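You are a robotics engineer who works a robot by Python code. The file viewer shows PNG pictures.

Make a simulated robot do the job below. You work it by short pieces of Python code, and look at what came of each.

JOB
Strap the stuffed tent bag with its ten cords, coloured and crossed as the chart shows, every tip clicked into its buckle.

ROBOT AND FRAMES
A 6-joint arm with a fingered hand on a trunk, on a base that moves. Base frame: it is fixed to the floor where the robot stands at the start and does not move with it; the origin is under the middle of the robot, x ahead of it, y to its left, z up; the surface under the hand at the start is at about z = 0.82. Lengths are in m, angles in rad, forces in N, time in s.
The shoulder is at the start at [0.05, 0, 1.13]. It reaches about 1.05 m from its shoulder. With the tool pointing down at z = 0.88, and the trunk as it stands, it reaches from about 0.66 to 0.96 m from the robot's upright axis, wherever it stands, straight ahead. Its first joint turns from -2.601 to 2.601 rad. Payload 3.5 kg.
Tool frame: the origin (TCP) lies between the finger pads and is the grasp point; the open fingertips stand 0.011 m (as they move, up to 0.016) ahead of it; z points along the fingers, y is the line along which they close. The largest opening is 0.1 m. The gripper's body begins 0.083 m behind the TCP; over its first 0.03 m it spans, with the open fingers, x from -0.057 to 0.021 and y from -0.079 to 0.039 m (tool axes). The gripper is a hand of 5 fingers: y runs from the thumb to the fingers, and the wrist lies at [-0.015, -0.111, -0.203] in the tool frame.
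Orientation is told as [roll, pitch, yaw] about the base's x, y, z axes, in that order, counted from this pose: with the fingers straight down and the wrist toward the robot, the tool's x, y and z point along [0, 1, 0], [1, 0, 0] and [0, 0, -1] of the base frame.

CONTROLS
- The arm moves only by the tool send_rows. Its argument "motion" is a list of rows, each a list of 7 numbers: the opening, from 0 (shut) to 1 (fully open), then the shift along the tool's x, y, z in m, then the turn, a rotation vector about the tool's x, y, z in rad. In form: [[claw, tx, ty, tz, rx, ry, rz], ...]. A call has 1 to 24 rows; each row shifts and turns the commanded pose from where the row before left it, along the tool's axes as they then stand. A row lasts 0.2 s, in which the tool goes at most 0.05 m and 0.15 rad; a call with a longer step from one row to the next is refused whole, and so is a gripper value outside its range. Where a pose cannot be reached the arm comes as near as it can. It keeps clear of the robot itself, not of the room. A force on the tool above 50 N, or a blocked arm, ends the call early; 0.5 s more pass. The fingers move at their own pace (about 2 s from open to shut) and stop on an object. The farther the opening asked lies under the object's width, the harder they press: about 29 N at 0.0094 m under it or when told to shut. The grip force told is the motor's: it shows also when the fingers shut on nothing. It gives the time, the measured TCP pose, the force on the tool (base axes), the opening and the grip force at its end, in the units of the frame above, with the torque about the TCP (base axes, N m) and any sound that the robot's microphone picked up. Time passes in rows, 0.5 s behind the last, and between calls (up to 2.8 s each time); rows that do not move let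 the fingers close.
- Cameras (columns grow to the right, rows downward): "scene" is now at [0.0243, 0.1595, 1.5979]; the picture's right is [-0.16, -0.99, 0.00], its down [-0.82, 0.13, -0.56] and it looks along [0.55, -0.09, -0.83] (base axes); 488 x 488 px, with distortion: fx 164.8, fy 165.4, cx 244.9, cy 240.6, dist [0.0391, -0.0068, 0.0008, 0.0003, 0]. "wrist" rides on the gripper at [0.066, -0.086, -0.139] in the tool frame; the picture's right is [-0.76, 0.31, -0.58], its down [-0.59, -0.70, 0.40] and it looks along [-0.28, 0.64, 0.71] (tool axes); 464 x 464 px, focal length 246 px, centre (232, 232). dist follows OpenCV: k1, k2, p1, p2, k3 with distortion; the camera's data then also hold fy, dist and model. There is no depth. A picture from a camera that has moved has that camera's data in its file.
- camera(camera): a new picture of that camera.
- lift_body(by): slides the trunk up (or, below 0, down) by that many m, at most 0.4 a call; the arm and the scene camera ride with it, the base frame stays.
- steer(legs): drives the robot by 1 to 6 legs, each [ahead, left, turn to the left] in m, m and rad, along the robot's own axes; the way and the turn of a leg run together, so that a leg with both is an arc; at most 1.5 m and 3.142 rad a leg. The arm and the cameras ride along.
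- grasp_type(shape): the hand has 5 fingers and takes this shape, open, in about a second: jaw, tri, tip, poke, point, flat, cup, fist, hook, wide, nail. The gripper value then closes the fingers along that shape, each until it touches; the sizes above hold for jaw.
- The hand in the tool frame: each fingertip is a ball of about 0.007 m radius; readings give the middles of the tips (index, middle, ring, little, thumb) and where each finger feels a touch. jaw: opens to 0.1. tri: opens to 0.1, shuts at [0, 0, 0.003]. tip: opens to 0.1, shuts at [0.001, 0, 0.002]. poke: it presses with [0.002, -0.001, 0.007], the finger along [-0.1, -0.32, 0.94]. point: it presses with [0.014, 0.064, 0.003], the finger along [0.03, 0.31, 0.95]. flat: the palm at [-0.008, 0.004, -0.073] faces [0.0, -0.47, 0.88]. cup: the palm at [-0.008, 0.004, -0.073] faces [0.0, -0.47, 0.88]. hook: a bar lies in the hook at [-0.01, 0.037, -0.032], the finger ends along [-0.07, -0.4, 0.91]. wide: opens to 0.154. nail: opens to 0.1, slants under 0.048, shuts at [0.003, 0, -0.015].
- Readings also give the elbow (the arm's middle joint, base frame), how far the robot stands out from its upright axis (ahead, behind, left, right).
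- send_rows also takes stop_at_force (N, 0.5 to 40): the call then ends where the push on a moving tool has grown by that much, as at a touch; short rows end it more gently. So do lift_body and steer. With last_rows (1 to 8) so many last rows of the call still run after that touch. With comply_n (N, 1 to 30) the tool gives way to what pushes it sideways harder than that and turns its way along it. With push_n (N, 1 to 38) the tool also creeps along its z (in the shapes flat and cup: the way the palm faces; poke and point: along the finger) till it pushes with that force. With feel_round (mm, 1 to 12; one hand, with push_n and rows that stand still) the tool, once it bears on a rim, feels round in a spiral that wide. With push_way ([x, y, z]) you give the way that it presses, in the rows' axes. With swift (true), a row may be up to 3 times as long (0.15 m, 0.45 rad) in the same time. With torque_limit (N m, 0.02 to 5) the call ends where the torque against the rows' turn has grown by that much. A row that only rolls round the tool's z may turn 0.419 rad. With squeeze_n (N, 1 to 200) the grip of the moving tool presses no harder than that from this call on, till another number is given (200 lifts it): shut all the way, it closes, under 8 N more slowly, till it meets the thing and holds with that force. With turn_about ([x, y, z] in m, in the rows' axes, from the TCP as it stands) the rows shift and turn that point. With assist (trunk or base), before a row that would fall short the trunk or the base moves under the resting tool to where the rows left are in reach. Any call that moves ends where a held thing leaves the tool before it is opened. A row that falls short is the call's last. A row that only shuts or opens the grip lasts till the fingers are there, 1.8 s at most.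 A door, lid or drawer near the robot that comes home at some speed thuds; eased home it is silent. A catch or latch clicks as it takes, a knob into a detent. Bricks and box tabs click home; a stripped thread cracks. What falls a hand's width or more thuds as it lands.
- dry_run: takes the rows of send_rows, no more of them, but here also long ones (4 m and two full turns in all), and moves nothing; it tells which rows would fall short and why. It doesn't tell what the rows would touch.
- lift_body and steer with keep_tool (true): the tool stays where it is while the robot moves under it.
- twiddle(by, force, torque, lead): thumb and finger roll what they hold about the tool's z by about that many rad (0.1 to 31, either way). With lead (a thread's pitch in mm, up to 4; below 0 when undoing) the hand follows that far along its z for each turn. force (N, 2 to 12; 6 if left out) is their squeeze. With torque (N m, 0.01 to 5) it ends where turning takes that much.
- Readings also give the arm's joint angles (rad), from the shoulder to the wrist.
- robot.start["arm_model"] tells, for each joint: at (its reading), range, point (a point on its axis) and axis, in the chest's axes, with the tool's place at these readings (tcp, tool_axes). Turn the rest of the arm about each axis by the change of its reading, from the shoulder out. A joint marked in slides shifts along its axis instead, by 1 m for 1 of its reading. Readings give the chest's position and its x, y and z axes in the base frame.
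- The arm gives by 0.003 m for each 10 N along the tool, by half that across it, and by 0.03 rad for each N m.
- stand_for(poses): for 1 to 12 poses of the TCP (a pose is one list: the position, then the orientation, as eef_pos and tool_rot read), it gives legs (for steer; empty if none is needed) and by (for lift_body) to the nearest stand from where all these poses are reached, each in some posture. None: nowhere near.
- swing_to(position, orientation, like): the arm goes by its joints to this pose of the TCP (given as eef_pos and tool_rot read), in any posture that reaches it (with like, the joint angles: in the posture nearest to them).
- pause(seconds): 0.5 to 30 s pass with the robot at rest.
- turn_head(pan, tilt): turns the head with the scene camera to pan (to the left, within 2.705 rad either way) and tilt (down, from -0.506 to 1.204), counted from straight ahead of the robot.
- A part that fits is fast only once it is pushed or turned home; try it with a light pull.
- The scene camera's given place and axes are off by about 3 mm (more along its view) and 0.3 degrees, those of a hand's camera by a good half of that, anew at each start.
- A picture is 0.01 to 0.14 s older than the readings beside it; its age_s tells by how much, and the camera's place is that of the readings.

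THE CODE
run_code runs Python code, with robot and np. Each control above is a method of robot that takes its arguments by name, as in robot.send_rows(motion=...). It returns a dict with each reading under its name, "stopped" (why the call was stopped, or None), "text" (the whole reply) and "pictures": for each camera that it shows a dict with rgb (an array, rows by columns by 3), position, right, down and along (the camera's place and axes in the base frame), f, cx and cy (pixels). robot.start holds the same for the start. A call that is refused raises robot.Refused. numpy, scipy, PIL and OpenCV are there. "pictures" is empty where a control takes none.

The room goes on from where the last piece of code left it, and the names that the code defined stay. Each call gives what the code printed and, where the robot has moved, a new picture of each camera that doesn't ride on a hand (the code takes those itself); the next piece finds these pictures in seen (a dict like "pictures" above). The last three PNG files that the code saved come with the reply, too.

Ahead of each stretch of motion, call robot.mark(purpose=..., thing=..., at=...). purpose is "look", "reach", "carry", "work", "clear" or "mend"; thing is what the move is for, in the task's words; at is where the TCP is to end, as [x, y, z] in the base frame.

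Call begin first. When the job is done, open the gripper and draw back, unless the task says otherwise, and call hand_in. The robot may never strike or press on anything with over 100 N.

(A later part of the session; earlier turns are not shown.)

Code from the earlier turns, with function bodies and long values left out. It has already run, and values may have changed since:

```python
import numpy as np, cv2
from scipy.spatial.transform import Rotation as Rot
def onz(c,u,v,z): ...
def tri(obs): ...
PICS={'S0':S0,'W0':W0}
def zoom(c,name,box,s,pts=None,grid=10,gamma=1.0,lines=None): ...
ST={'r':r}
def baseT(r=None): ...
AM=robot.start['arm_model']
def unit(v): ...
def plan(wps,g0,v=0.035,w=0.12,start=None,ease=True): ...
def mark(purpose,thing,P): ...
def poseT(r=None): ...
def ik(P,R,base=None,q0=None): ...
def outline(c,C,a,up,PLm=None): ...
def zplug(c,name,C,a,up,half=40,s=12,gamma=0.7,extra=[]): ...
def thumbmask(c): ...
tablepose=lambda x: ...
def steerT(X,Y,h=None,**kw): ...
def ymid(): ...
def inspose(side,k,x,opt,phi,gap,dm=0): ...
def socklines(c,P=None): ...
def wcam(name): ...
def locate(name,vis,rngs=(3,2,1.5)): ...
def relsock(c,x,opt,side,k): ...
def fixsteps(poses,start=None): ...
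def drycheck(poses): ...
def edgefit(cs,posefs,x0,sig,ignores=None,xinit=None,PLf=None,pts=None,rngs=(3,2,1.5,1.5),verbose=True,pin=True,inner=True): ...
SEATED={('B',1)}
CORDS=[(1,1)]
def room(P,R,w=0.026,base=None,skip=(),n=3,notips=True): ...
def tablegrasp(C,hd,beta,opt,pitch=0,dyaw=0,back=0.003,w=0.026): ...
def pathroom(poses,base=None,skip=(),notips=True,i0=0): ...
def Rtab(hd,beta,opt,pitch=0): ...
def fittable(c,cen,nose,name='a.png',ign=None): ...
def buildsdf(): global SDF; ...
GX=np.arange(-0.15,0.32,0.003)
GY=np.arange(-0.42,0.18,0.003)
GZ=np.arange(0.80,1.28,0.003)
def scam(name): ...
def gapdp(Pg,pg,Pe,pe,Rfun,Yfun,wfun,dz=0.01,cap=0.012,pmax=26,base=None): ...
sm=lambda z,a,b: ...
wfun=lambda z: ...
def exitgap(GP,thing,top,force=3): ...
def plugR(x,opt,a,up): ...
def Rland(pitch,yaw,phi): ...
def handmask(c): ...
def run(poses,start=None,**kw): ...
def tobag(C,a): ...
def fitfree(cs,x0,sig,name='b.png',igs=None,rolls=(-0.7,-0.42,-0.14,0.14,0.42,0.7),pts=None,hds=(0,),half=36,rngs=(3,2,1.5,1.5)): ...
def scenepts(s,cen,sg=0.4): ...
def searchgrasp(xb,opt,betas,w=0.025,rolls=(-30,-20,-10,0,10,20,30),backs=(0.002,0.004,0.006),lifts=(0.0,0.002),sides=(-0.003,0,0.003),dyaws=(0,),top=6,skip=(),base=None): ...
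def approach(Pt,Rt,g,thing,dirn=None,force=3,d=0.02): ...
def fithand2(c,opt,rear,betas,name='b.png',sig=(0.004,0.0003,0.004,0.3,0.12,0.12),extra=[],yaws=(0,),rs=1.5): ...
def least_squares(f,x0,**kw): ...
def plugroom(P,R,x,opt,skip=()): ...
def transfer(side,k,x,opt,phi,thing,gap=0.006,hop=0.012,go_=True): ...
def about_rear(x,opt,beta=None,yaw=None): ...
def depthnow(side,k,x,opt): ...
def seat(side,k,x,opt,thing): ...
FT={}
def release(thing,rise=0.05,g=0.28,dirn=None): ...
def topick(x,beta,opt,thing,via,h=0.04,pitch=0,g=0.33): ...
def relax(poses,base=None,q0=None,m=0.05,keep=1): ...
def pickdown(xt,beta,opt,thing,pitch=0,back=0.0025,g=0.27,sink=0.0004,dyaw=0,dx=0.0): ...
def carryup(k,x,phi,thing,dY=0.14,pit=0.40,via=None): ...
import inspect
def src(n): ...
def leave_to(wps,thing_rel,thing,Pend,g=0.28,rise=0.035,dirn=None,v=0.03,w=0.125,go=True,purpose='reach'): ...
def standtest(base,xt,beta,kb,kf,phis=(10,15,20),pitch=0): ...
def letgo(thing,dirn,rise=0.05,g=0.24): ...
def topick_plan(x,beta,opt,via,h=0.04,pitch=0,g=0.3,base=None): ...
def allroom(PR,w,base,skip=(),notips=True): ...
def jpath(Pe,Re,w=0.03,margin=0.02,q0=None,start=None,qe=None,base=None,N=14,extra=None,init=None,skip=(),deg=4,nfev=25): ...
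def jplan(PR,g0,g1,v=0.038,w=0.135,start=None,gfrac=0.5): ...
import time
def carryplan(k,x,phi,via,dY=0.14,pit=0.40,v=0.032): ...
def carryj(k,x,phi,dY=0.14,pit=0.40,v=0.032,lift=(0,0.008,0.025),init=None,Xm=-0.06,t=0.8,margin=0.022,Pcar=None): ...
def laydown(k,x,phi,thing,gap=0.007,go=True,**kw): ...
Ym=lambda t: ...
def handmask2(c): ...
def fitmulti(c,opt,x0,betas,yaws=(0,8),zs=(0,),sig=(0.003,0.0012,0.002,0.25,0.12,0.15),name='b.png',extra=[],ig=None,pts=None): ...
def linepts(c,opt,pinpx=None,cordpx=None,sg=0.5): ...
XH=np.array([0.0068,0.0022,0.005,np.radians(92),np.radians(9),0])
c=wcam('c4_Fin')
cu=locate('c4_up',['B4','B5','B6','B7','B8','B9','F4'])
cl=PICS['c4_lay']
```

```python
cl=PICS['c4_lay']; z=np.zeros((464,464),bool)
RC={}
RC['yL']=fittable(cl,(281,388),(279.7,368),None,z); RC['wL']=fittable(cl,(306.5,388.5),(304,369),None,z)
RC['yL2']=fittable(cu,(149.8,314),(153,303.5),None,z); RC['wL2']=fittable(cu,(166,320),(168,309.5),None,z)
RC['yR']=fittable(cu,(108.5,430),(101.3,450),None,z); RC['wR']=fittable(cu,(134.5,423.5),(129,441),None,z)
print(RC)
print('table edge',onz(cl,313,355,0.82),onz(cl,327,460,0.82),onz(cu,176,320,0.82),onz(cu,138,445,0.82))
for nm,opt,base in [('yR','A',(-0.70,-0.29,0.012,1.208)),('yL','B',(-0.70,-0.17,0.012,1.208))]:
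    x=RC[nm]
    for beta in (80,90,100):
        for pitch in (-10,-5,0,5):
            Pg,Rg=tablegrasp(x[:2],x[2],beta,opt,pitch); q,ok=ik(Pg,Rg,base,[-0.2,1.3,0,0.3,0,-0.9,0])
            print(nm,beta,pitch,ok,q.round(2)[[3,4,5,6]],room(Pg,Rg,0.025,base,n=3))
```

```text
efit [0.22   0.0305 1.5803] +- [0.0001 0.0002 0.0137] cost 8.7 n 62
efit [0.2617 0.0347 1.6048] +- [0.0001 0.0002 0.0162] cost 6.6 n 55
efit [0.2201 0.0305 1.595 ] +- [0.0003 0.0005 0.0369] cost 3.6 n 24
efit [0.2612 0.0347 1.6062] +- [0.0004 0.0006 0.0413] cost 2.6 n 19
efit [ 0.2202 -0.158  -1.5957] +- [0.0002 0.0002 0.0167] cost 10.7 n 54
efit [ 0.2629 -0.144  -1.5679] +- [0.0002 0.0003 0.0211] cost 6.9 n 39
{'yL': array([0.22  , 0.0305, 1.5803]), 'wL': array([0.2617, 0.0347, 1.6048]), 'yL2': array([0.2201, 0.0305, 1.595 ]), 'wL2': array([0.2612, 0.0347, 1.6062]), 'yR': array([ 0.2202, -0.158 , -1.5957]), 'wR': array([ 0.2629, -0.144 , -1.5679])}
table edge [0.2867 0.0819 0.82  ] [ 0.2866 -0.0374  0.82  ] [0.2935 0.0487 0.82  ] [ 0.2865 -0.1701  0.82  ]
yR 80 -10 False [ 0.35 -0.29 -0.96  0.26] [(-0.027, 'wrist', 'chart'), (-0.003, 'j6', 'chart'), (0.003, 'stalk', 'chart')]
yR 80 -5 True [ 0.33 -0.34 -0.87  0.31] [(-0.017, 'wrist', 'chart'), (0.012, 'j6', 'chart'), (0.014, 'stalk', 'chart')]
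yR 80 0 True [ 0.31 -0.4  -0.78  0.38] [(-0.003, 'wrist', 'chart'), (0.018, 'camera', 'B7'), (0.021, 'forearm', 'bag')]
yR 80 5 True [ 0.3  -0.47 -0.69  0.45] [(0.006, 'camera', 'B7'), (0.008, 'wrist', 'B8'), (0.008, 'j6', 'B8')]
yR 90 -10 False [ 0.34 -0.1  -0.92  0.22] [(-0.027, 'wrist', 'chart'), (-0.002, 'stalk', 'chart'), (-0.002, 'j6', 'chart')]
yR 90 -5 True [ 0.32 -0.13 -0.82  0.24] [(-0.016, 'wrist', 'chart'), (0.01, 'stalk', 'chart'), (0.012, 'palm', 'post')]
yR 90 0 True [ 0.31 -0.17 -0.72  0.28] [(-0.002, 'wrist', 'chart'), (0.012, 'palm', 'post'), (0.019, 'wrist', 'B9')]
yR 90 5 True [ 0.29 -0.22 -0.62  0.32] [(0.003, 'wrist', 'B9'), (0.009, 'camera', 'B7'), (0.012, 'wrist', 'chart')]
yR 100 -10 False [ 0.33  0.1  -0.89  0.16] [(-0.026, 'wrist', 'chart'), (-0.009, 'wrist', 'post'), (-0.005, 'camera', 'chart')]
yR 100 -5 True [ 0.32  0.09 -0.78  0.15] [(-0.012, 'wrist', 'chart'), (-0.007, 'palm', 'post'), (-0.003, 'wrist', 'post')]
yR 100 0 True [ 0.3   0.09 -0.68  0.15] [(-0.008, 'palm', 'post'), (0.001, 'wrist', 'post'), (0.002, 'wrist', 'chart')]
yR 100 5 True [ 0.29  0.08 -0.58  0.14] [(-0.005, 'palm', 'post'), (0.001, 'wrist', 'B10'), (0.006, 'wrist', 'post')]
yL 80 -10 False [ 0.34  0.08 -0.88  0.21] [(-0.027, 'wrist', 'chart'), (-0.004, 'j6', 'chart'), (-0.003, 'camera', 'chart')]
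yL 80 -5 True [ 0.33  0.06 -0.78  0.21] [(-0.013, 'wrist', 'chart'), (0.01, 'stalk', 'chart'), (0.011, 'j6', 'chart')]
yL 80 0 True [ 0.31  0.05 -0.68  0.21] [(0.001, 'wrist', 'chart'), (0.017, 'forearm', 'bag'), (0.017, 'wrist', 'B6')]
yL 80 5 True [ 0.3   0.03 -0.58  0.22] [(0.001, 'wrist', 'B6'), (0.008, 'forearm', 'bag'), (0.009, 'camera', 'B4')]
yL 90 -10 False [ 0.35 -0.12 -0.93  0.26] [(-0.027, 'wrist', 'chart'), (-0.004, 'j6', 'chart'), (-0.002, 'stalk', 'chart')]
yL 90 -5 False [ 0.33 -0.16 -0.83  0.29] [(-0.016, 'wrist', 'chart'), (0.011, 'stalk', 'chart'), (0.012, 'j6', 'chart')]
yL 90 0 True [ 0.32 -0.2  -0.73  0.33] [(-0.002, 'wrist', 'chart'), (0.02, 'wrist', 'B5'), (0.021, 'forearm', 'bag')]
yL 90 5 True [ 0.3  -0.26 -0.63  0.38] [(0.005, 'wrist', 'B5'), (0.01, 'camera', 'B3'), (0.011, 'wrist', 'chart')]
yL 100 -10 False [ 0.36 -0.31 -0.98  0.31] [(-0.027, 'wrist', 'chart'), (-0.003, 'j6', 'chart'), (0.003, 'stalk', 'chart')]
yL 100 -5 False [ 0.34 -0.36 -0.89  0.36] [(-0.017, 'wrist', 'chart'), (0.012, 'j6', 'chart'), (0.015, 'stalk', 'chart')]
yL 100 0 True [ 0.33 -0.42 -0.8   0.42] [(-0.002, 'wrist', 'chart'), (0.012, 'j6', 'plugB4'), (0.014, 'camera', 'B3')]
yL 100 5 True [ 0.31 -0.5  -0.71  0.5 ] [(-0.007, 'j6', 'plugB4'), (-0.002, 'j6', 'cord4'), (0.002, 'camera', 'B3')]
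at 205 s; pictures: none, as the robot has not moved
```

```python
print(GX[[0,1,-1]],GY[[0,1,-1]],GZ[[0,1,-1]]); t0=time.time(); buildsdf(); print(time.time()-t0)
def gapfor(x,opt,beta,pitch,Ygap,base,betag=None,pe=-8,w=0.025,Pe0=(0.11,1.035),back=0.003,wz=(0.86,0.895),yz=(0.852,0.905)):
    Pg,Rg=tablegrasp(x[:2],x[2],beta,opt,pitch,back=back,w=w); h0=1.57*np.sign(x[2]); betag=betag or beta
    Rf=lambda z,p_:Rtab(x[2]+(h0-x[2])*sm(z,0.85,0.90),beta+(betag-beta)*sm(z,0.85,0.90),opt,p_)
    Yf=lambda z:Pg[1]+(Ygap-Pg[1])*sm(z,*yz); wf=lambda z:w-(w-0.012)*sm(z,*wz)
    return gapdp(Pg,pitch,np.array([Pe0[0],Ygap,Pe0[1]]),pe,Rf,Yf,wf,base=base)
print('left'); GL=gapfor(RC['yL'],'B',84,2,0.0,(-0.70,-0.17,0.012,1.208),betag=88)
print('right'); GR=gapfor(RC['yR'],'A',90,4,-0.138,(-0.70,-0.29,0.012,1.208))
```

```text
[-0.15  -0.147  0.318] [-0.42  -0.417  0.177] [0.8   0.803 1.277]
31.67967128753662
left
[0.22  0.027 0.834] 2.0 0.25 [(0.005, 'wrist', 'chart'), (0.014, 'wrist', 'B6')]
[0.221 0.027 0.844] 5.0 0.25 [(0.007, 'wrist', 'chart'), (0.011, 'wrist', 'B6')]
[0.212 0.026 0.854] 5.5 0.25 [(0.01, 'wrist', 'chart'), (0.012, 'wrist', 'B6')]
[0.2   0.021 0.864] 4.5 0.24 [(0.011, 'camera', 'plugB4'), (0.011, 'wrist', 'B6')]
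[0.192 0.016 0.874] 4.0 0.2 [(0.011, 'camera', 'plugB4'), (0.012, 'wrist', 'chart')]
[0.177 0.011 0.884] 4.0 0.16 [(0.012, 'wrist', 'B6'), (0.012, 'camera', 'plugB4')]
[0.163 0.006 0.894] 4.5 0.12 [(0.01, 'camera', 'cord4'), (0.01, 'wrist', 'B6')]
[0.148 0.    0.904] 6.0 0.12 [(0.008, 'palm', 'chart'), (0.008, 'camera', 'cord4')]
[0.145 0.    0.914] 8.0 0.12 [(0.006, 'palm', 'chart'), (0.007, 'thumb4', 'B6')]
[0.14  0.    0.924] 9.5 0.12 [(0.004, 'knuckle', 'chart'), (0.004, 'thumb4', 'B6')]
[0.137 0.    0.934] 10.0 0.12 [(0.005, 'knuckle', 'chart'), (0.005, 'thumb4', 'B6')]
[0.135 0.    0.944] 9.5 0.12 [(0.008, 'knuckle', 'chart'), (0.008, 'thumb3', 'B6')]
[0.129 0.    0.954] 8.0 0.12 [(0.008, 'index4', 'chart'), (0.009, 'thumb3', 'B6')]
[0.124 0.    0.964] 6.0 0.12 [(0.012, 'index4', 'chart'), (0.012, 'thumb3', 'B6')]
[0.122 0.    0.975] 4.0 0.12 [(0.013, 'index3', 'chart'), (0.014, 'index4', 'chart')]
[0.12  0.    0.985] 2.0 0.12 [(0.014, 'index3', 'chart'), (0.017, 'index4', 'chart')]
[0.118 0.    0.995] 0.0 0.12 [(0.017, 'index3', 'chart'), (0.02, 'index4', 'chart')]
[0.116 0.    1.005] -2.0 0.12 [(0.021, 'index3', 'chart'), (0.023, 'index4', 'chart')]
[0.114 0.    1.015] -4.0 0.12 [(0.024, 'index3', 'chart'), (0.025, 'index4', 'chart')]
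[0.112 0.    1.025] -6.0 0.12 [(0.028, 'index3', 'chart'), (0.028, 'index4', 'chart')]
[0.11  0.    1.035] -8.0 0.12 [(0.031, 'index4', 'chart'), (0.031, 'index3', 'chart')]
right
[ 0.22  -0.155  0.834] 4.0 0.25 [(0.007, 'wrist', 'B9'), (0.009, 'wrist', 'chart')]
[ 0.22  -0.155  0.844] 5.0 0.25 [(0.007, 'wrist', 'chart'), (0.01, 'wrist', 'B9')]
[ 0.207 -0.155  0.854] 4.5 0.25 [(0.008, 'wrist', 'B9'), (0.01, 'wrist', 'chart')]
[ 0.198 -0.151  0.864] 4.0 0.23 [(0.01, 'wrist', 'B9'), (0.011, 'wrist', 'chart')]
[ 0.189 -0.148  0.874] 4.0 0.2 [(0.012, 'wrist', 'B9'), (0.013, 'wrist', 'chart')]
[ 0.179 -0.145  0.884] 4.5 0.16 [(0.012, 'wrist', 'B9'), (0.013, 'palm', 'chart')]
[ 0.168 -0.141  0.895] 6.5 0.12 [(0.009, 'wrist', 'B9'), (0.009, 'palm', 'chart')]
[ 0.151 -0.138  0.905] 9.5 0.12 [(0.009, 'palm', 'chart'), (0.009, 'wrist', 'B9')]
[ 0.147 -0.138  0.915] 11.5 0.12 [(0.007, 'thumb4', 'B8'), (0.007, 'knuckle', 'chart')]
[ 0.142 -0.138  0.925] 11.5 0.12 [(0.004, 'thumb4', 'B8'), (0.004, 'knuckle', 'chart')]
[ 0.137 -0.138  0.935] 10.0 0.12 [(0.006, 'thumb4', 'B8'), (0.006, 'knuckle', 'chart')]
[ 0.134 -0.138  0.945] 8.0 0.12 [(0.008, 'thumb3', 'B8'), (0.008, 'knuckle', 'chart')]
[ 0.128 -0.138  0.955] 6.5 0.12 [(0.008, 'index4', 'chart'), (0.009, 'thumb3', 'B8')]
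[ 0.123 -0.138  0.965] 5.5 0.12 [(0.011, 'thumb2', 'B8'), (0.011, 'thumb3', 'B8')]
[ 0.122 -0.138  0.975] 4.0 0.12 [(0.013, 'index3', 'chart'), (0.014, 'index4', 'chart')]
[ 0.12  -0.138  0.985] 2.0 0.12 [(0.014, 'index3', 'chart'), (0.017, 'index4', 'chart')]
[ 0.118 -0.138  0.995] 0.0 0.12 [(0.017, 'index3', 'chart'), (0.02, 'index4', 'chart')]
[ 0.116 -0.138  1.005] -2.0 0.12 [(0.021, 'index3', 'chart'), (0.023, 'index4', 'chart')]
[ 0.114 -0.138  1.015] -4.0 0.12 [(0.024, 'index3', 'chart'), (0.025, 'index4', 'chart')]
[ 0.112 -0.138  1.025] -6.0 0.12 [(0.028, 'index3', 'chart'), (0.028, 'index4', 'chart')]
[ 0.11  -0.138  1.035] -8.0 0.12 [(0.031, 'index4', 'chart'), (0.031, 'index3', 'chart')]
at 205 s; pictures: none, as the robot has not moved
```

```python
xa=np.array([-0.003,0.001,0.006,np.radians(90),0,0])
for base in [baseT(),(-0.713,-0.29,0.014,1.15),(-0.713,-0.29,0.014,1.11)]:
    for phi in (-20,-15,-8,0):
        P,R=inspose('F',5,xa,'A',phi,-0.017); q,ok=ik(P,R,base,[-0.2,1.4,0,0.1,-1.2,-0.9,2.6]); q2,ok2=ik(P,R,base,[-0.2,1.4,0,0.1,2.0,0.9,-0.6])
        print(round(base[3],2),phi,ok,q.round(2),ok2,q2.round(2),room(P,R,0.012,base,n=2))
print(AM['range'])
```

```text
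1.21 -20 True [-0.71  1.37  0.    0.05 -1.02 -1.05  2.85] True [-0.71  1.37  0.    0.05  2.12  1.05 -0.29] [(0.003, 'thumb', 'F5'), (0.004, 'index', 'F5')]
1.21 -15 True [-0.74  1.37  0.    0.07 -1.05 -1.16  2.88] True [-0.74  1.37  0.    0.07  2.09  1.16 -0.27] [(0.003, 'thumb', 'F5'), (0.004, 'index', 'F5')]
1.21 -8 True [-0.76  1.37  0.    0.09 -1.08 -1.3   2.9 ] True [-0.76  1.37  0.    0.09  2.06  1.3  -0.24] [(0.003, 'thumb', 'F5'), (0.004, 'index', 'F5')]
1.21 0 True [-0.79  1.37  0.    0.12 -1.11 -1.45  2.92] True [-0.79  1.37  0.    0.12  2.03  1.45 -0.22] [(0.003, 'thumb', 'F5'), (0.004, 'index', 'F5')]
1.15 -20 True [-0.71  1.47  0.    0.04 -0.98 -1.11  2.75] True [-0.71  1.47  0.    0.04  2.17  1.11 -0.39] [(0.003, 'thumb', 'F5'), (0.004, 'index', 'F5')]
1.15 -15 True [-0.74  1.47  0.    0.06 -1.01 -1.21  2.78] True [-0.74  1.47  0.    0.06  2.13  1.21 -0.36] [(0.003, 'thumb', 'F5'), (0.004, 'index', 'F5')]
1.15 -8 True [-0.77  1.47  0.    0.08 -1.06 -1.35  2.81] True [-0.77  1.47  0.    0.08  2.08  1.35 -0.33] [(0.003, 'thumb', 'F5'), (0.004, 'index', 'F5')]
1.15 0 True [-0.79  1.46  0.    0.11 -1.11 -1.5   2.83] True [-0.79  1.46  0.    0.11  2.04  1.5  -0.31] [(0.003, 'thumb', 'F5'), (0.004, 'index', 'F5')]
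1.11 -20 True [-0.71  1.55  0.    0.04 -0.95 -1.15  2.68] True [-0.71  1.55  0.    0.04  2.2   1.15 -0.46] [(0.003, 'thumb', 'F5'), (0.004, 'index', 'F5')]
1.11 -15 True [-0.74  1.55  0.    0.06 -0.99 -1.25  2.71] True [-0.74  1.55  0.    0.06  2.15  1.25 -0.43] [(0.003, 'thumb', 'F5'), (0.004, 'index', 'F5')]
1.11 -8 True [-0.77  1.54  0.    0.08 -1.05 -1.38  2.75] True [-0.77  1.54  0.    0.08  2.09  1.38 -0.4 ] [(0.003, 'thumb', 'F5'), (0.004, 'index', 'F5')]
1.11 0 True [-0.79  1.53  0.    0.11 -1.1  -1.53  2.77] True [-0.79  1.53  0.    0.11  2.04  1.53 -0.37] [(0.003, 'thumb', 'F5'), (0.004, 'index', 'F5')]
[[-2.56563, 2.56563], [0.66323, 2.40855], [0.0, 0.0], [0.0, 0.33161], [-2.86234, 2.86234], [-2.00713, 2.00713], [-3.00197, 3.00197]]
at 205 s; pictures: none, as the robot has not moved
```

```python
r=letgo('white cord',[0.06,0,1],0.08,0.24)
mark('reach','yellow cord',GL[0][0]); r=steerT(-0.702,-0.18)
Pe,Re,ge=GL[-1]; PR=jpath(Pe+[-0.004,0,0.012],Re,w=0.02,margin=0.025)
poses=jplan(PR,ST['g'],0.12); pathroom(poses); print(drycheck(poses))
for P,R,g in poses: print(P,R[:,2].round(2),R[:,1].round(2),round(g,2),room(P,R,g/10,n=1))
```

```text
room [((0.0, 'index', 'plugF4'), 0), ((0.013, 'index', 'cord4'), 1), ((0.026, 'index', 'cord4'), 2)]
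rows 5 bad [] slide 0.013 0.018 J6 -0.4 -0.28 J5 0.5 0.71 J7 -1.81 -1.58
t 208.9 P [-0.0672  0.0644  1.0652] z [ 0.81  0.01 -0.59] y [0.09 0.99 0.14] F(T) [-0.1  0.4  0.6] w 0.0236 gf 0.0 q [-0.49, 1.52, 0.0, 0.01, 0.51, -0.4, -1.59]
t 210.5 P [-0.0572  0.1768  1.0654] z [ 0.81  0.01 -0.59] y [0.09 0.99 0.14] F(T) [-1.  -0.1 -0.9] w 0.0236 gf 0.2 q [-0.5, 1.52, 0.0, 0.01, 0.51, -0.4, -1.59]
base (np.float64(-0.6963561454180571), np.float64(-0.18169757493842786), 0.01100000000000001, 1.2069)
room [((0.025, 'thumb', 'cord3'), 2), ((0.027, 'thumb', 'cord4'), 7), ((0.028, 'thumb', 'cord2'), 3)]
rows 14 bad [] slide 0.018 0.211 J6 -1.15 -0.42 J5 -0.09 0.43 J7 -1.45 0.26
every row is in reach
True
[-0.0468  0.1689  1.065 ] [ 0.77 -0.01 -0.63] [0.14 0.98 0.16] 0.23 [(0.035, 'thumb', 'cord2')]
[-0.0285  0.1556  1.0643] [ 0.71 -0.04 -0.7 ] [0.24 0.95 0.19] 0.21 [(0.029, 'thumb', 'cord3')]
[-0.0112  0.1431  1.0636] [ 0.64 -0.06 -0.77] [0.35 0.91 0.21] 0.19 [(0.025, 'thumb', 'cord3')]
[0.0051 0.131  1.0627] [ 0.57 -0.08 -0.82] [0.45 0.87 0.22] 0.17 [(0.028, 'thumb', 'cord2')]
[0.0202 0.1188 1.0616] [ 0.49 -0.1  -0.87] [0.55 0.81 0.22] 0.15 [(0.031, 'thumb', 'cord2')]
[0.0341 0.1061 1.0602] [ 0.41 -0.1  -0.91] [0.65 0.73 0.21] 0.13 [(0.032, 'thumb', 'cord4')]
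[0.0466 0.0927 1.0587] [ 0.33 -0.11 -0.94] [0.73 0.65 0.18] 0.12 [(0.028, 'thumb', 'cord4')]
[0.058  0.0786 1.057 ] [ 0.25 -0.1  -0.96] [0.81 0.56 0.15] 0.12 [(0.027, 'thumb', 'cord4')]
[0.0683 0.0639 1.0553] [ 0.17 -0.09 -0.98] [0.88 0.46 0.11] 0.12 [(0.031, 'thumb', 'cord4')]
[0.0777 0.0488 1.0534] [ 0.09 -0.07 -0.99] [0.93 0.36 0.06] 0.12 [(0.04, 'thumb', 'cord4')]
[0.0865 0.0335 1.0516] [ 0.01 -0.05 -1.  ] [0.97 0.25 0.  ] 0.12 [(0.05, 'thumb', 'cord4')]
[0.095  0.0183 1.0496] [-0.06 -0.02 -1.  ] [ 0.99  0.14 -0.06] 0.12 [(0.053, 'index3', 'chart')]
[0.102  0.0065 1.048 ] [-0.11  0.01 -0.99] [ 0.99  0.05 -0.11] 0.12 [(0.044, 'index3', 'chart')]
[0.106 0.    1.047] [-0.14  0.04 -0.99] [ 0.99 -0.   -0.14] 0.12 [(0.038, 'index4', 'chart')]
at 210 s; pictures: scene
```

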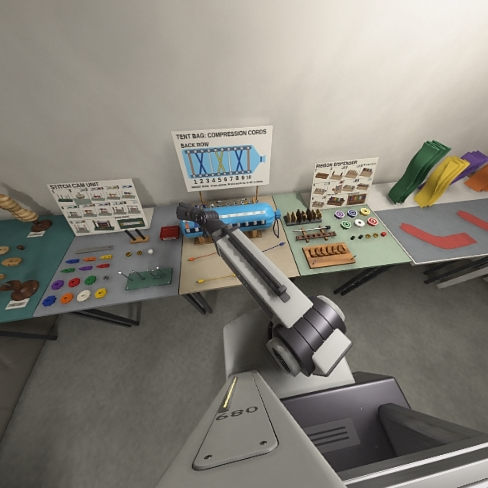

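```python
mark('reach','yellow cord',GL[0][0]); r=run(poses)
c=wcam('c5_entry'); zoom(c,'a.png',(0,0,464,464),2,lines=socklines(c)+outline(c,*tablepose(RC['yL'])))
```

```text
t 213.7 P [ 0.1064 -0.0031  1.0471] z [-0.14  0.03 -0.99] y [ 0.99 -0.   -0.14] F(T) [-0.2  0.2 -0.9] w 0.0203 gf 0.0 q [-0.21, 1.65, 0.0, 0.21, -0.09, -1.15, 0.26]
c5_entry camTCP [ 0.1075 -0.0028  1.0452] minus reading [ 0.0011  0.0003 -0.0019] [ 0.0031 -0.0019 -0.0039]
at 214 s; pictures: scene, a.png
```

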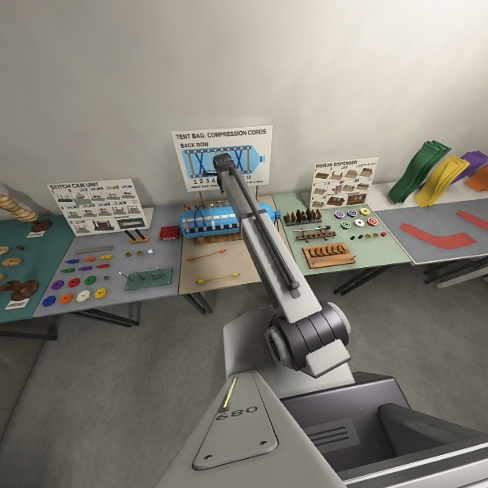

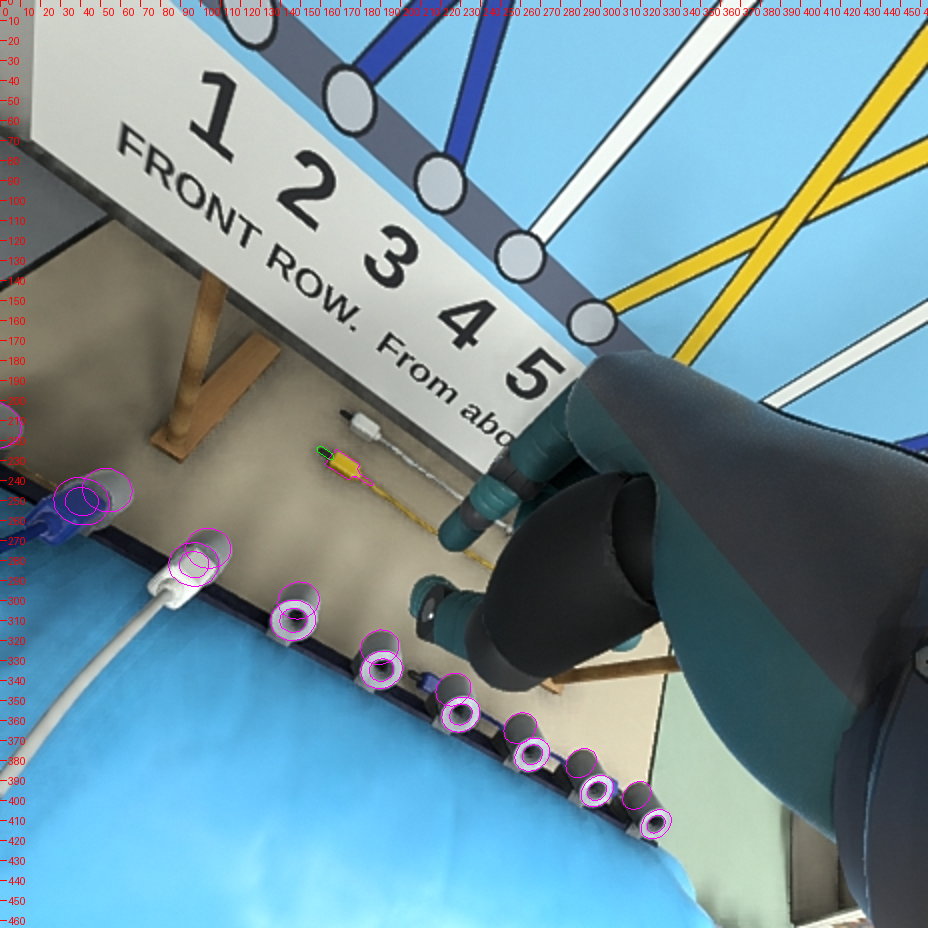

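```python
c=locate('c5_entry',['B5','B6','B7','B8','B9','B10']); print(poseT()[0])
x=edgefit(c,tablepose,RC['yL'],[.003,.003,.05],np.zeros((464,464),bool))
GL=gapfor(RC['yL'],'B',84,3,0.0,None,betag=88,wz=(0.865,0.895))
```

```text
locate [-0.0001  0.0006  0.0011 -0.0005 -0.0002  0.0001] n 331 med 0.27
[ 0.1074 -0.0023  1.0463]
efit [0.2206 0.03   1.598 ] +- [0.0002 0.0004 0.0182] cost 4.4 n 34
[0.22  0.027 0.834] 2.0 0.25 [(0.004, 'wrist', 'chart'), (0.014, 'wrist', 'B6')]
[0.219 0.027 0.844] 4.5 0.25 [(0.006, 'wrist', 'chart'), (0.012, 'wrist', 'B6')]
[0.206 0.026 0.854] 4.0 0.25 [(0.01, 'wrist', 'chart'), (0.011, 'wrist', 'B6')]
[0.193 0.021 0.864] 2.5 0.25 [(0.011, 'camera', 'plugB4'), (0.012, 'wrist', 'B6')]
[0.183 0.016 0.874] 2.0 0.21 [(0.011, 'camera', 'plugB4'), (0.014, 'wrist', 'B6')]
[0.173 0.011 0.884] 2.5 0.17 [(0.013, 'wrist', 'B6'), (0.013, 'palm', 'chart')]
[0.161 0.005 0.894] 4.0 0.12 [(0.01, 'wrist', 'B6'), (0.01, 'palm', 'chart')]
[0.147 0.    0.904] 6.0 0.12 [(0.008, 'camera', 'cord4'), (0.008, 'palm', 'chart')]
[0.145 0.    0.914] 8.0 0.12 [(0.006, 'palm', 'chart'), (0.007, 'knuckle', 'chart')]
[0.14  0.    0.924] 9.5 0.12 [(0.004, 'knuckle', 'chart'), (0.004, 'thumb4', 'B6')]
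[0.137 0.    0.934] 10.0 0.12 [(0.005, 'knuckle', 'chart'), (0.005, 'thumb4', 'B6')]
[0.135 0.    0.945] 9.5 0.12 [(0.008, 'knuckle', 'chart'), (0.008, 'thumb3', 'B6')]
[0.129 0.    0.955] 8.0 0.12 [(0.008, 'index4', 'chart'), (0.009, 'thumb3', 'B6')]
[0.124 0.    0.965] 6.0 0.12 [(0.012, 'index4', 'chart'), (0.012, 'thumb3', 'B6')]
[0.122 0.    0.975] 4.0 0.12 [(0.013, 'index3', 'chart'), (0.014, 'index4', 'chart')]
[0.12  0.    0.985] 2.0 0.12 [(0.014, 'index3', 'chart'), (0.017, 'index4', 'chart')]
[0.118 0.    0.995] 0.0 0.12 [(0.017, 'index3', 'chart'), (0.02, 'index4', 'chart')]
[0.116 0.    1.005] -2.0 0.12 [(0.021, 'index3', 'chart'), (0.023, 'index4', 'chart')]
[0.114 0.    1.015] -4.0 0.12 [(0.024, 'index3', 'chart'), (0.025, 'index4', 'chart')]
[0.112 0.    1.025] -6.0 0.12 [(0.028, 'index3', 'chart'), (0.028, 'index4', 'chart')]
[0.11  0.    1.035] -8.0 0.12 [(0.031, 'index4', 'chart'), (0.031, 'index3', 'chart')]
at 214 s; pictures: none, as the robot has not moved
```

```python
poses=GL[::-1][:-1]; print(drycheck(poses))
mark('reach','yellow cord',GL[0][0]); r=run(poses,stop_at_force=3)
c=wcam('c5_pre'); zoom(c,'a.png',(0,0,464,464),2,lines=socklines(c)+outline(c,*tablepose(RC['yL'])))
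xt=edgefit(c,tablepose,RC['yL'],[.003,.003,.05],thumbmask(c)); zplug(c,'b.png',*tablepose(xt))
```

```text
rows 20 bad [] slide 0.18 0.298 J6 -1.13 -0.62 J5 -0.26 -0.09 J7 0.27 0.4
every row is in reach
True
t 226.4 P [0.2182 0.027  0.8434] z [ 0.07  0.11 -0.99] y [1.   0.01 0.07] F(T) [-0.3 -1.3 -0.4] w 0.0287 gf 0.0 q [-0.21, 1.35, 0.0, 0.3, -0.1, -0.63, 0.3]
c5_pre camTCP [0.2186 0.0272 0.8435] minus reading [0.0003 0.0002 0.0001] [ 0.0003 -0.0029 -0.0002]
efit [0.2187 0.0293 1.5714] +- [0.0001 0.0001 0.0078] cost 9.0 n 61
at 226 s; pictures: scene, a.png, b.png
```

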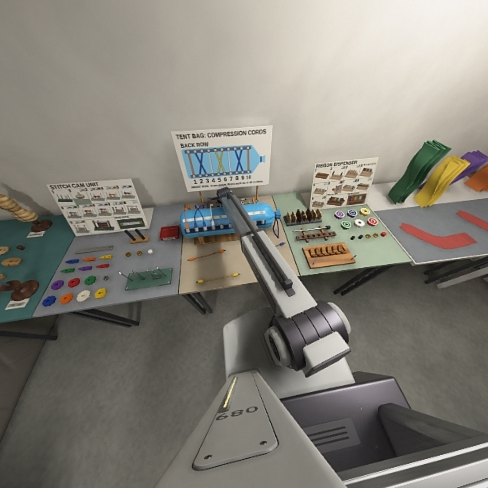

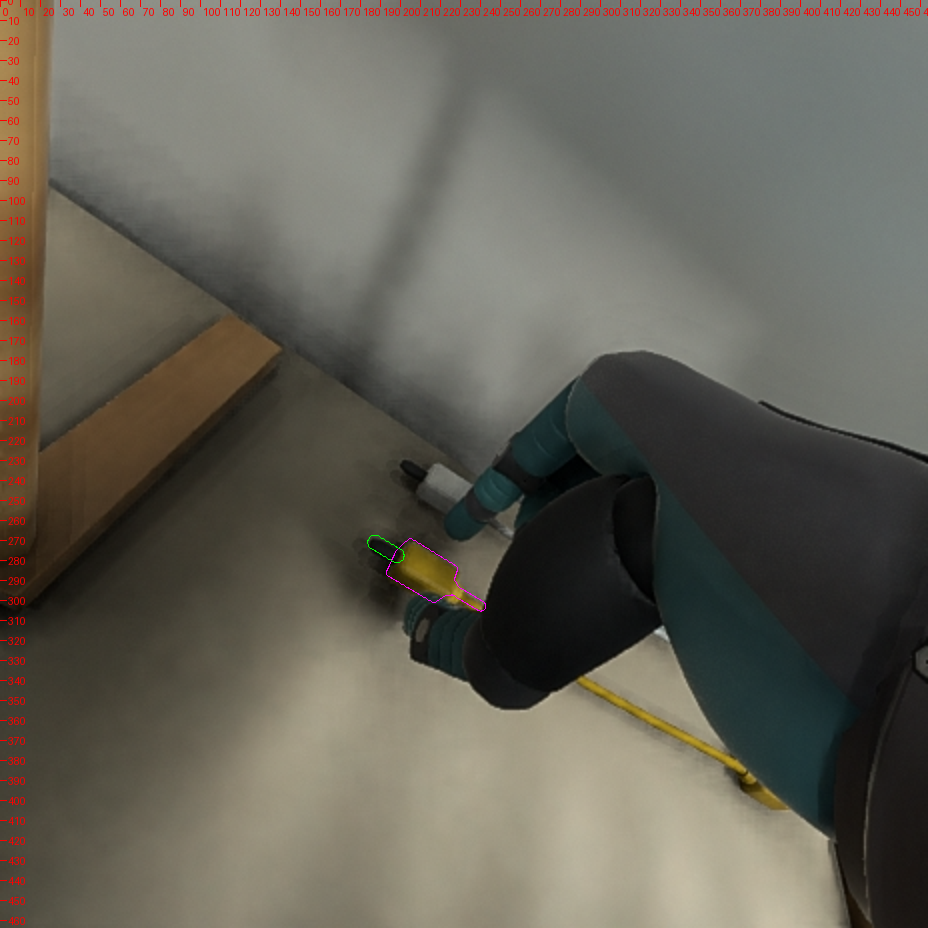

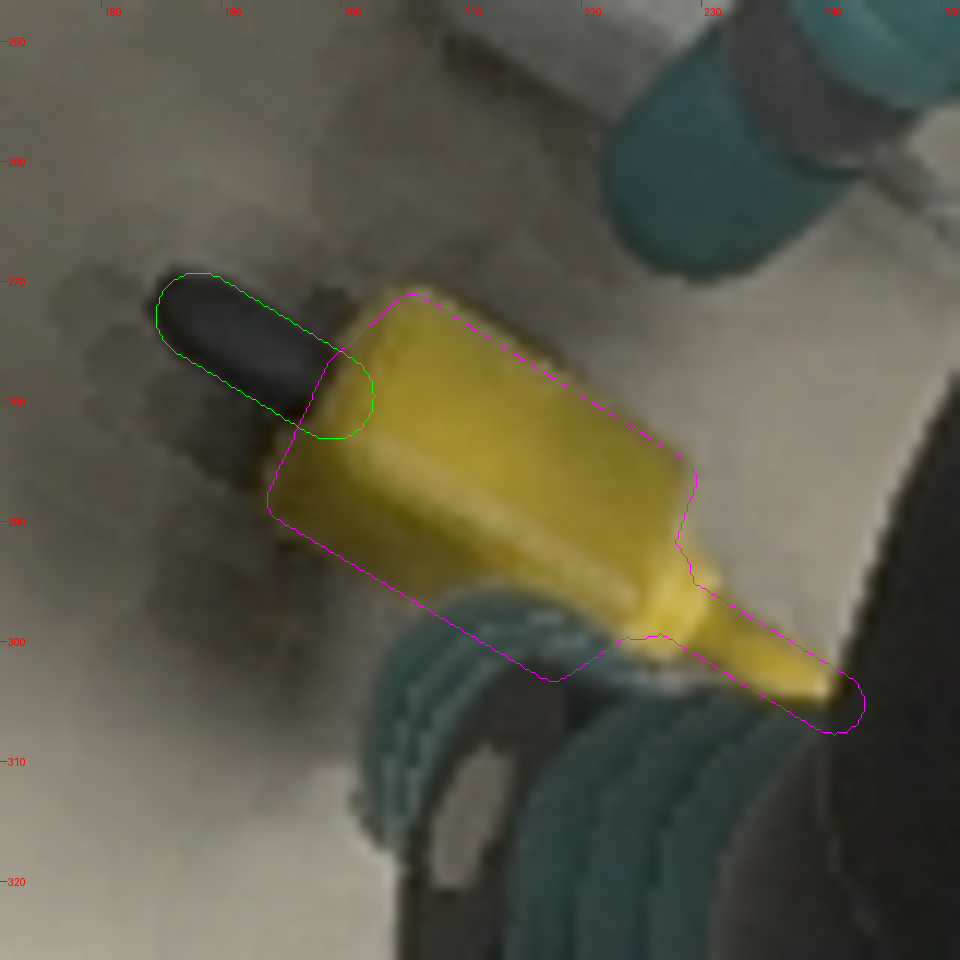

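```python
Pg,Rg=tablegrasp(xt[:2],xt[2],84,'B',3.5,back=0.003,w=0.025); print(room(Pg,Rg,0.025))
Cl=pickdown(xt,84,'B','yellow cord',pitch=3.5,back=0.003,g=0.25,sink=0.0004)
c=wcam('c5_held'); P,R=poseT(); Cl=R.T@(tablepose(xt)[0]-P)
XH=fitmulti(c,'B',[Cl[0],ymid(),Cl[2],np.radians(84),0,0],[80,88],yaws=(0,6))
```

```text
[(0.008, 'wrist', 'B6'), (0.01, 'wrist', 'chart'), (0.012, 'camera', 'B4')]
rows 9 bad [] slide 0.299 0.303 J6 -0.63 -0.62 J5 -0.11 -0.11 J7 0.32 0.32
  >> touch: [-, -, -, -, [-0.0048, -0.0215, 0.0116]]
  >> stopped in row 9: the force on the tool changed by as much as was asked; the commanded pose now lies on the row's line, as far along as the tool got
t 228.8 P [0.2184 0.0262 0.8347] z [ 0.06  0.11 -0.99] y [1.   0.   0.06] F(T) [0.4 1.  2.5] w 0.0275 gf 0.1 q [-0.21, 1.34, 0.0, 0.3, -0.1, -0.63, 0.31]
plug in tool [ 0.0021 -0.0001  0.0086]
  >> mean force: [0.22, 0.0, 0.16]
  >> touch: [[0.0013, 0.0102, 0.0037], -, -, -, [0.0006, -0.0044, 0.0018]]
t 231.8 P [0.2185 0.0266 0.8313] z [ 0.06  0.11 -0.99] y [1.   0.   0.06] F(T) [ 0.4 -0.1  0.5] w 0.0092 gf 20.6 q [-0.21, 1.34, 0.0, 0.3, -0.1, -0.63, 0.32]
[[0.0013, 0.0143, 0.0021], [-0.0078, -0.0146, -0.0493], [-0.0226, -0.0197, -0.0547], [-0.0325, -0.0169, -0.0627], [-0.0005, -0.0088, 0.0011]]
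c5_held camTCP [0.2188 0.0275 0.8325] minus reading [0.0003 0.0009 0.0012] [ 0.0031 -0.0016 -0.0007]
   -7.1 [0.0023 0.0026 0.0064] [86.1  2.7  0.7] nose [0.0257 0.0015 0.008 ]
   -6.6 [0.0019 0.0029 0.0069] [83.9  1.4  1. ] nose [0.0253 0.0023 0.0094]
   -6.4 [0.0025 0.0024 0.006 ] [86.9  3.3  0.6] nose [0.0259 0.001  0.0073]
   -5.7 [0.0024 0.0024 0.0062] [87.3  3.1 -1.5] nose [0.0259 0.0011 0.0074]
efit [ 0.0025  0.0024  0.0062  1.5283  0.059  -0.0359] +- [0.0005 0.0008 0.0011 0.0464 0.0349 0.0755] cost 4.7 n 26
at 232 s; pictures: scene, b.png
```

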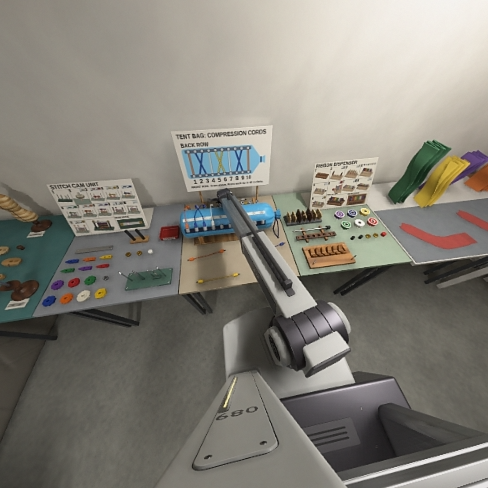

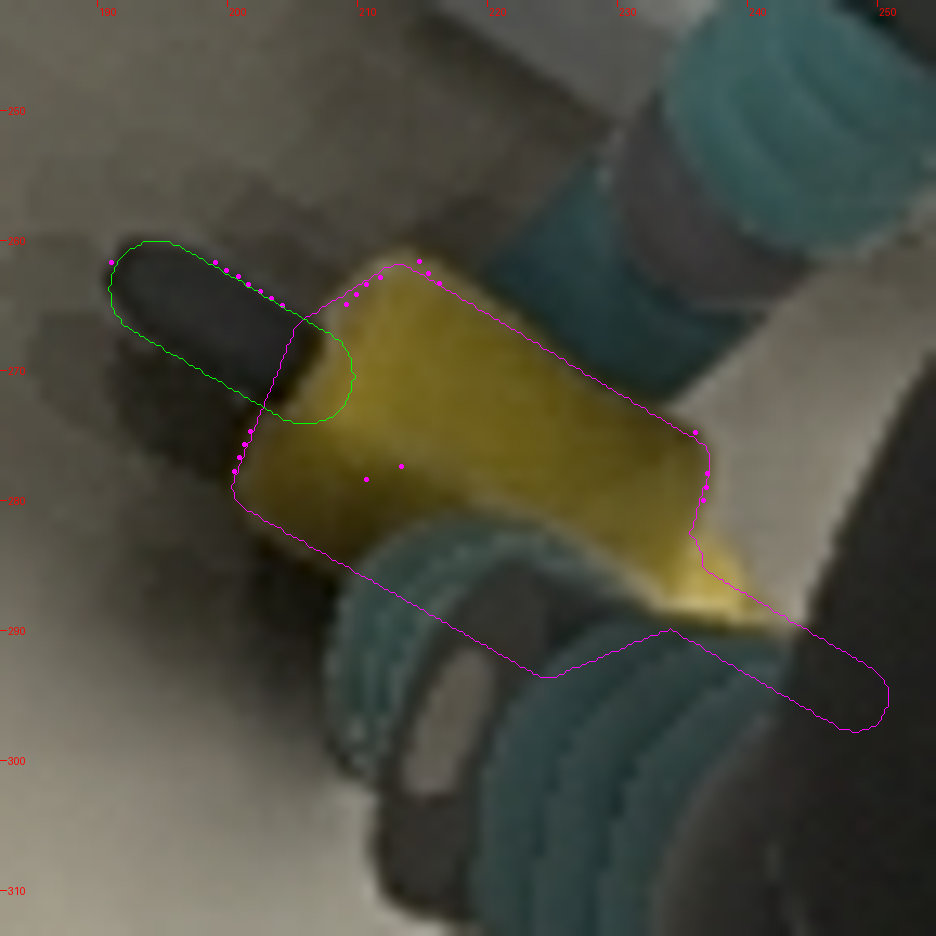

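```python
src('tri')
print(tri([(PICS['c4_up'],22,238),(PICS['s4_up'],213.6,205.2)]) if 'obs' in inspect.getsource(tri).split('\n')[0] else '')
r=exitgap(GL,'yellow cord',np.array([0.11,0,1.19]))
```

```text
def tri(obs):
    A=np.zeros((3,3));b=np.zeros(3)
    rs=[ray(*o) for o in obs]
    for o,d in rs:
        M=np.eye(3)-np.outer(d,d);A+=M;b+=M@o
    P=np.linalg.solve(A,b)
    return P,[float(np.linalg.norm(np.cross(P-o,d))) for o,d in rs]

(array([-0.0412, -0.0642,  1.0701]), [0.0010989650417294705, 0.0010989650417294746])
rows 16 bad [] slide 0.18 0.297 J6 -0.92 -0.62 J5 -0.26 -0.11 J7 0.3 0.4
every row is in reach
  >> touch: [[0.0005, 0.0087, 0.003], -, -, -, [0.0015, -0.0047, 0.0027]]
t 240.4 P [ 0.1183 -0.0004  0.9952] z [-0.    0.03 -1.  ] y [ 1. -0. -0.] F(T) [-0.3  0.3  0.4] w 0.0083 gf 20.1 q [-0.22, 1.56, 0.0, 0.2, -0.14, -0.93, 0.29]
at 241 s; pictures: scene
```

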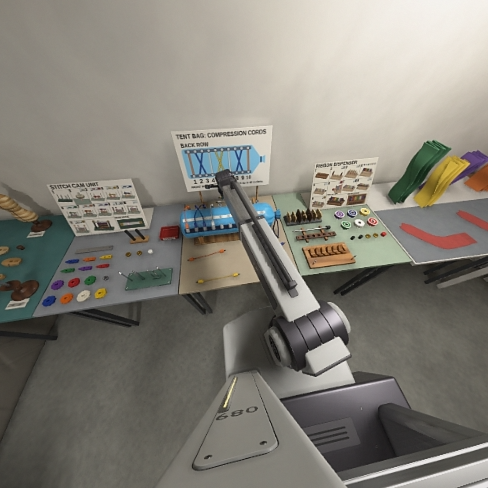

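```python
def Rfront(x,opt,pitch,yaw,phi=0):
    a=np.array([-np.cos(np.radians(pitch))*np.cos(np.radians(yaw)),np.cos(np.radians(pitch))*np.sin(np.radians(yaw)),-np.sin(np.radians(pitch))])
    up=unit(np.array([0,0,1.])-a*a[2]); up=Rot.from_rotvec(a*np.radians(phi)).apply(up); return plugR(x,opt,a,up)
P0,Rc=poseT()
wps=[([0.118,0.0,1.06],Rfront(XH,'B',2,86),0),([0.102,0,1.135],Rfront(XH,'B',8,68),0),([0.06,0.0,1.19],Rfront(XH,'B',16,40),0)]
poses=fixsteps(relax(plan(wps,0,v=0.028,w=0.11))); pathroom(poses); ok=drycheck(poses)
nb=(-0.73,-0.31,0.011,1.207)
for phi in (-8,0,8):
    P,R=inspose('F',5,XH,'B',phi,-0.017); print(phi,ik(P,R,nb,[-0.4,1.4,0,0.05,0.6,-0.4,-1.7]))
xa=np.array([0.002,0.001,0.004,np.radians(42),0,0]); P,R=inspose('B',6,xa,'A',12,-0.017); print(ik(P,R,nb,[-0.2,1.4,0,0.3,0.7,-1.4,-1.1]))
standtest(nb,np.array(FT['yR']),43,5,6,phis=(12,18),pitch=-8)
if ok:
    mark('carry','yellow cord',wps[-1][0]); r=run(poses)
    c=wcam('c5_up'); zoom(c,'a.png',(0,0,464,464),2); s=scam('s5_up'); zoom(s,'c.png',(170,130,290,250),8,gamma=0.8)
```

```text
room [((0.021, 'index3', 'chart'), 0), ((0.029, 'index3', 'chart'), 1), ((0.037, 'index3', 'chart'), 2)]
rows 11 bad [] slide 0.167 0.202 J6 -1.22 -0.96 J5 -0.15 0.19 J7 -0.69 0.29
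every row is in reach
-8 (array([-0.3954,  1.3652,  0.    ,  0.0269,  1.0219, -0.4736, -2.2208]), True)
0 (array([-0.4594,  1.3836,  0.    ,  0.0244,  0.6087, -0.3692, -1.8086]), True)
8 (array([-0.5233,  1.3996,  0.    ,  0.0284,  0.0507, -0.3589, -1.2525]), True)
(array([-0.1743,  1.5172,  0.    ,  0.3089,  0.7707, -1.3938, -1.2678]), True)
(-0.73, -0.31)
    ('pick', True, [-1.01, 1.17, 0.0, 0.06, -0.87, -1.49, 0.83])
    ('pre', True, [-1.01, 1.26, 0.0, 0.05, -0.87, -1.55, 0.77])
    ('B12', False, [-0.22, 1.51, 0.0, 0.33, 0.79, -1.41, -1.19])
    ('B18', True, [-0.21, 1.5, 0.0, 0.32, 0.84, -1.34, -1.16])
    ('F', True, [-0.3, 1.48, 0.0, 0.06, 0.69, -0.87, -1.79])
  >> touch: [[0.0011, 0.008, 0.0024], -, -, -, [0.0003, -0.0059, 0.0029]]
t 243.9 P [0.0583 0.0008 1.1901] z [ 0.16 -0.18 -0.97] y [ 0.69  0.72 -0.02] F(T) [-0.1 -0.2  0.1] w 0.0076 gf 19.8 q [-0.19, 1.86, 0.0, 0.17, 0.19, -1.22, -0.69]
c5_up camTCP [0.0597 0.0017 1.1893] minus reading [ 0.0014  0.0009 -0.0008] [ 0.0012  0.0007 -0.0005]
at 245 s; pictures: scene, a.png, c.png
```

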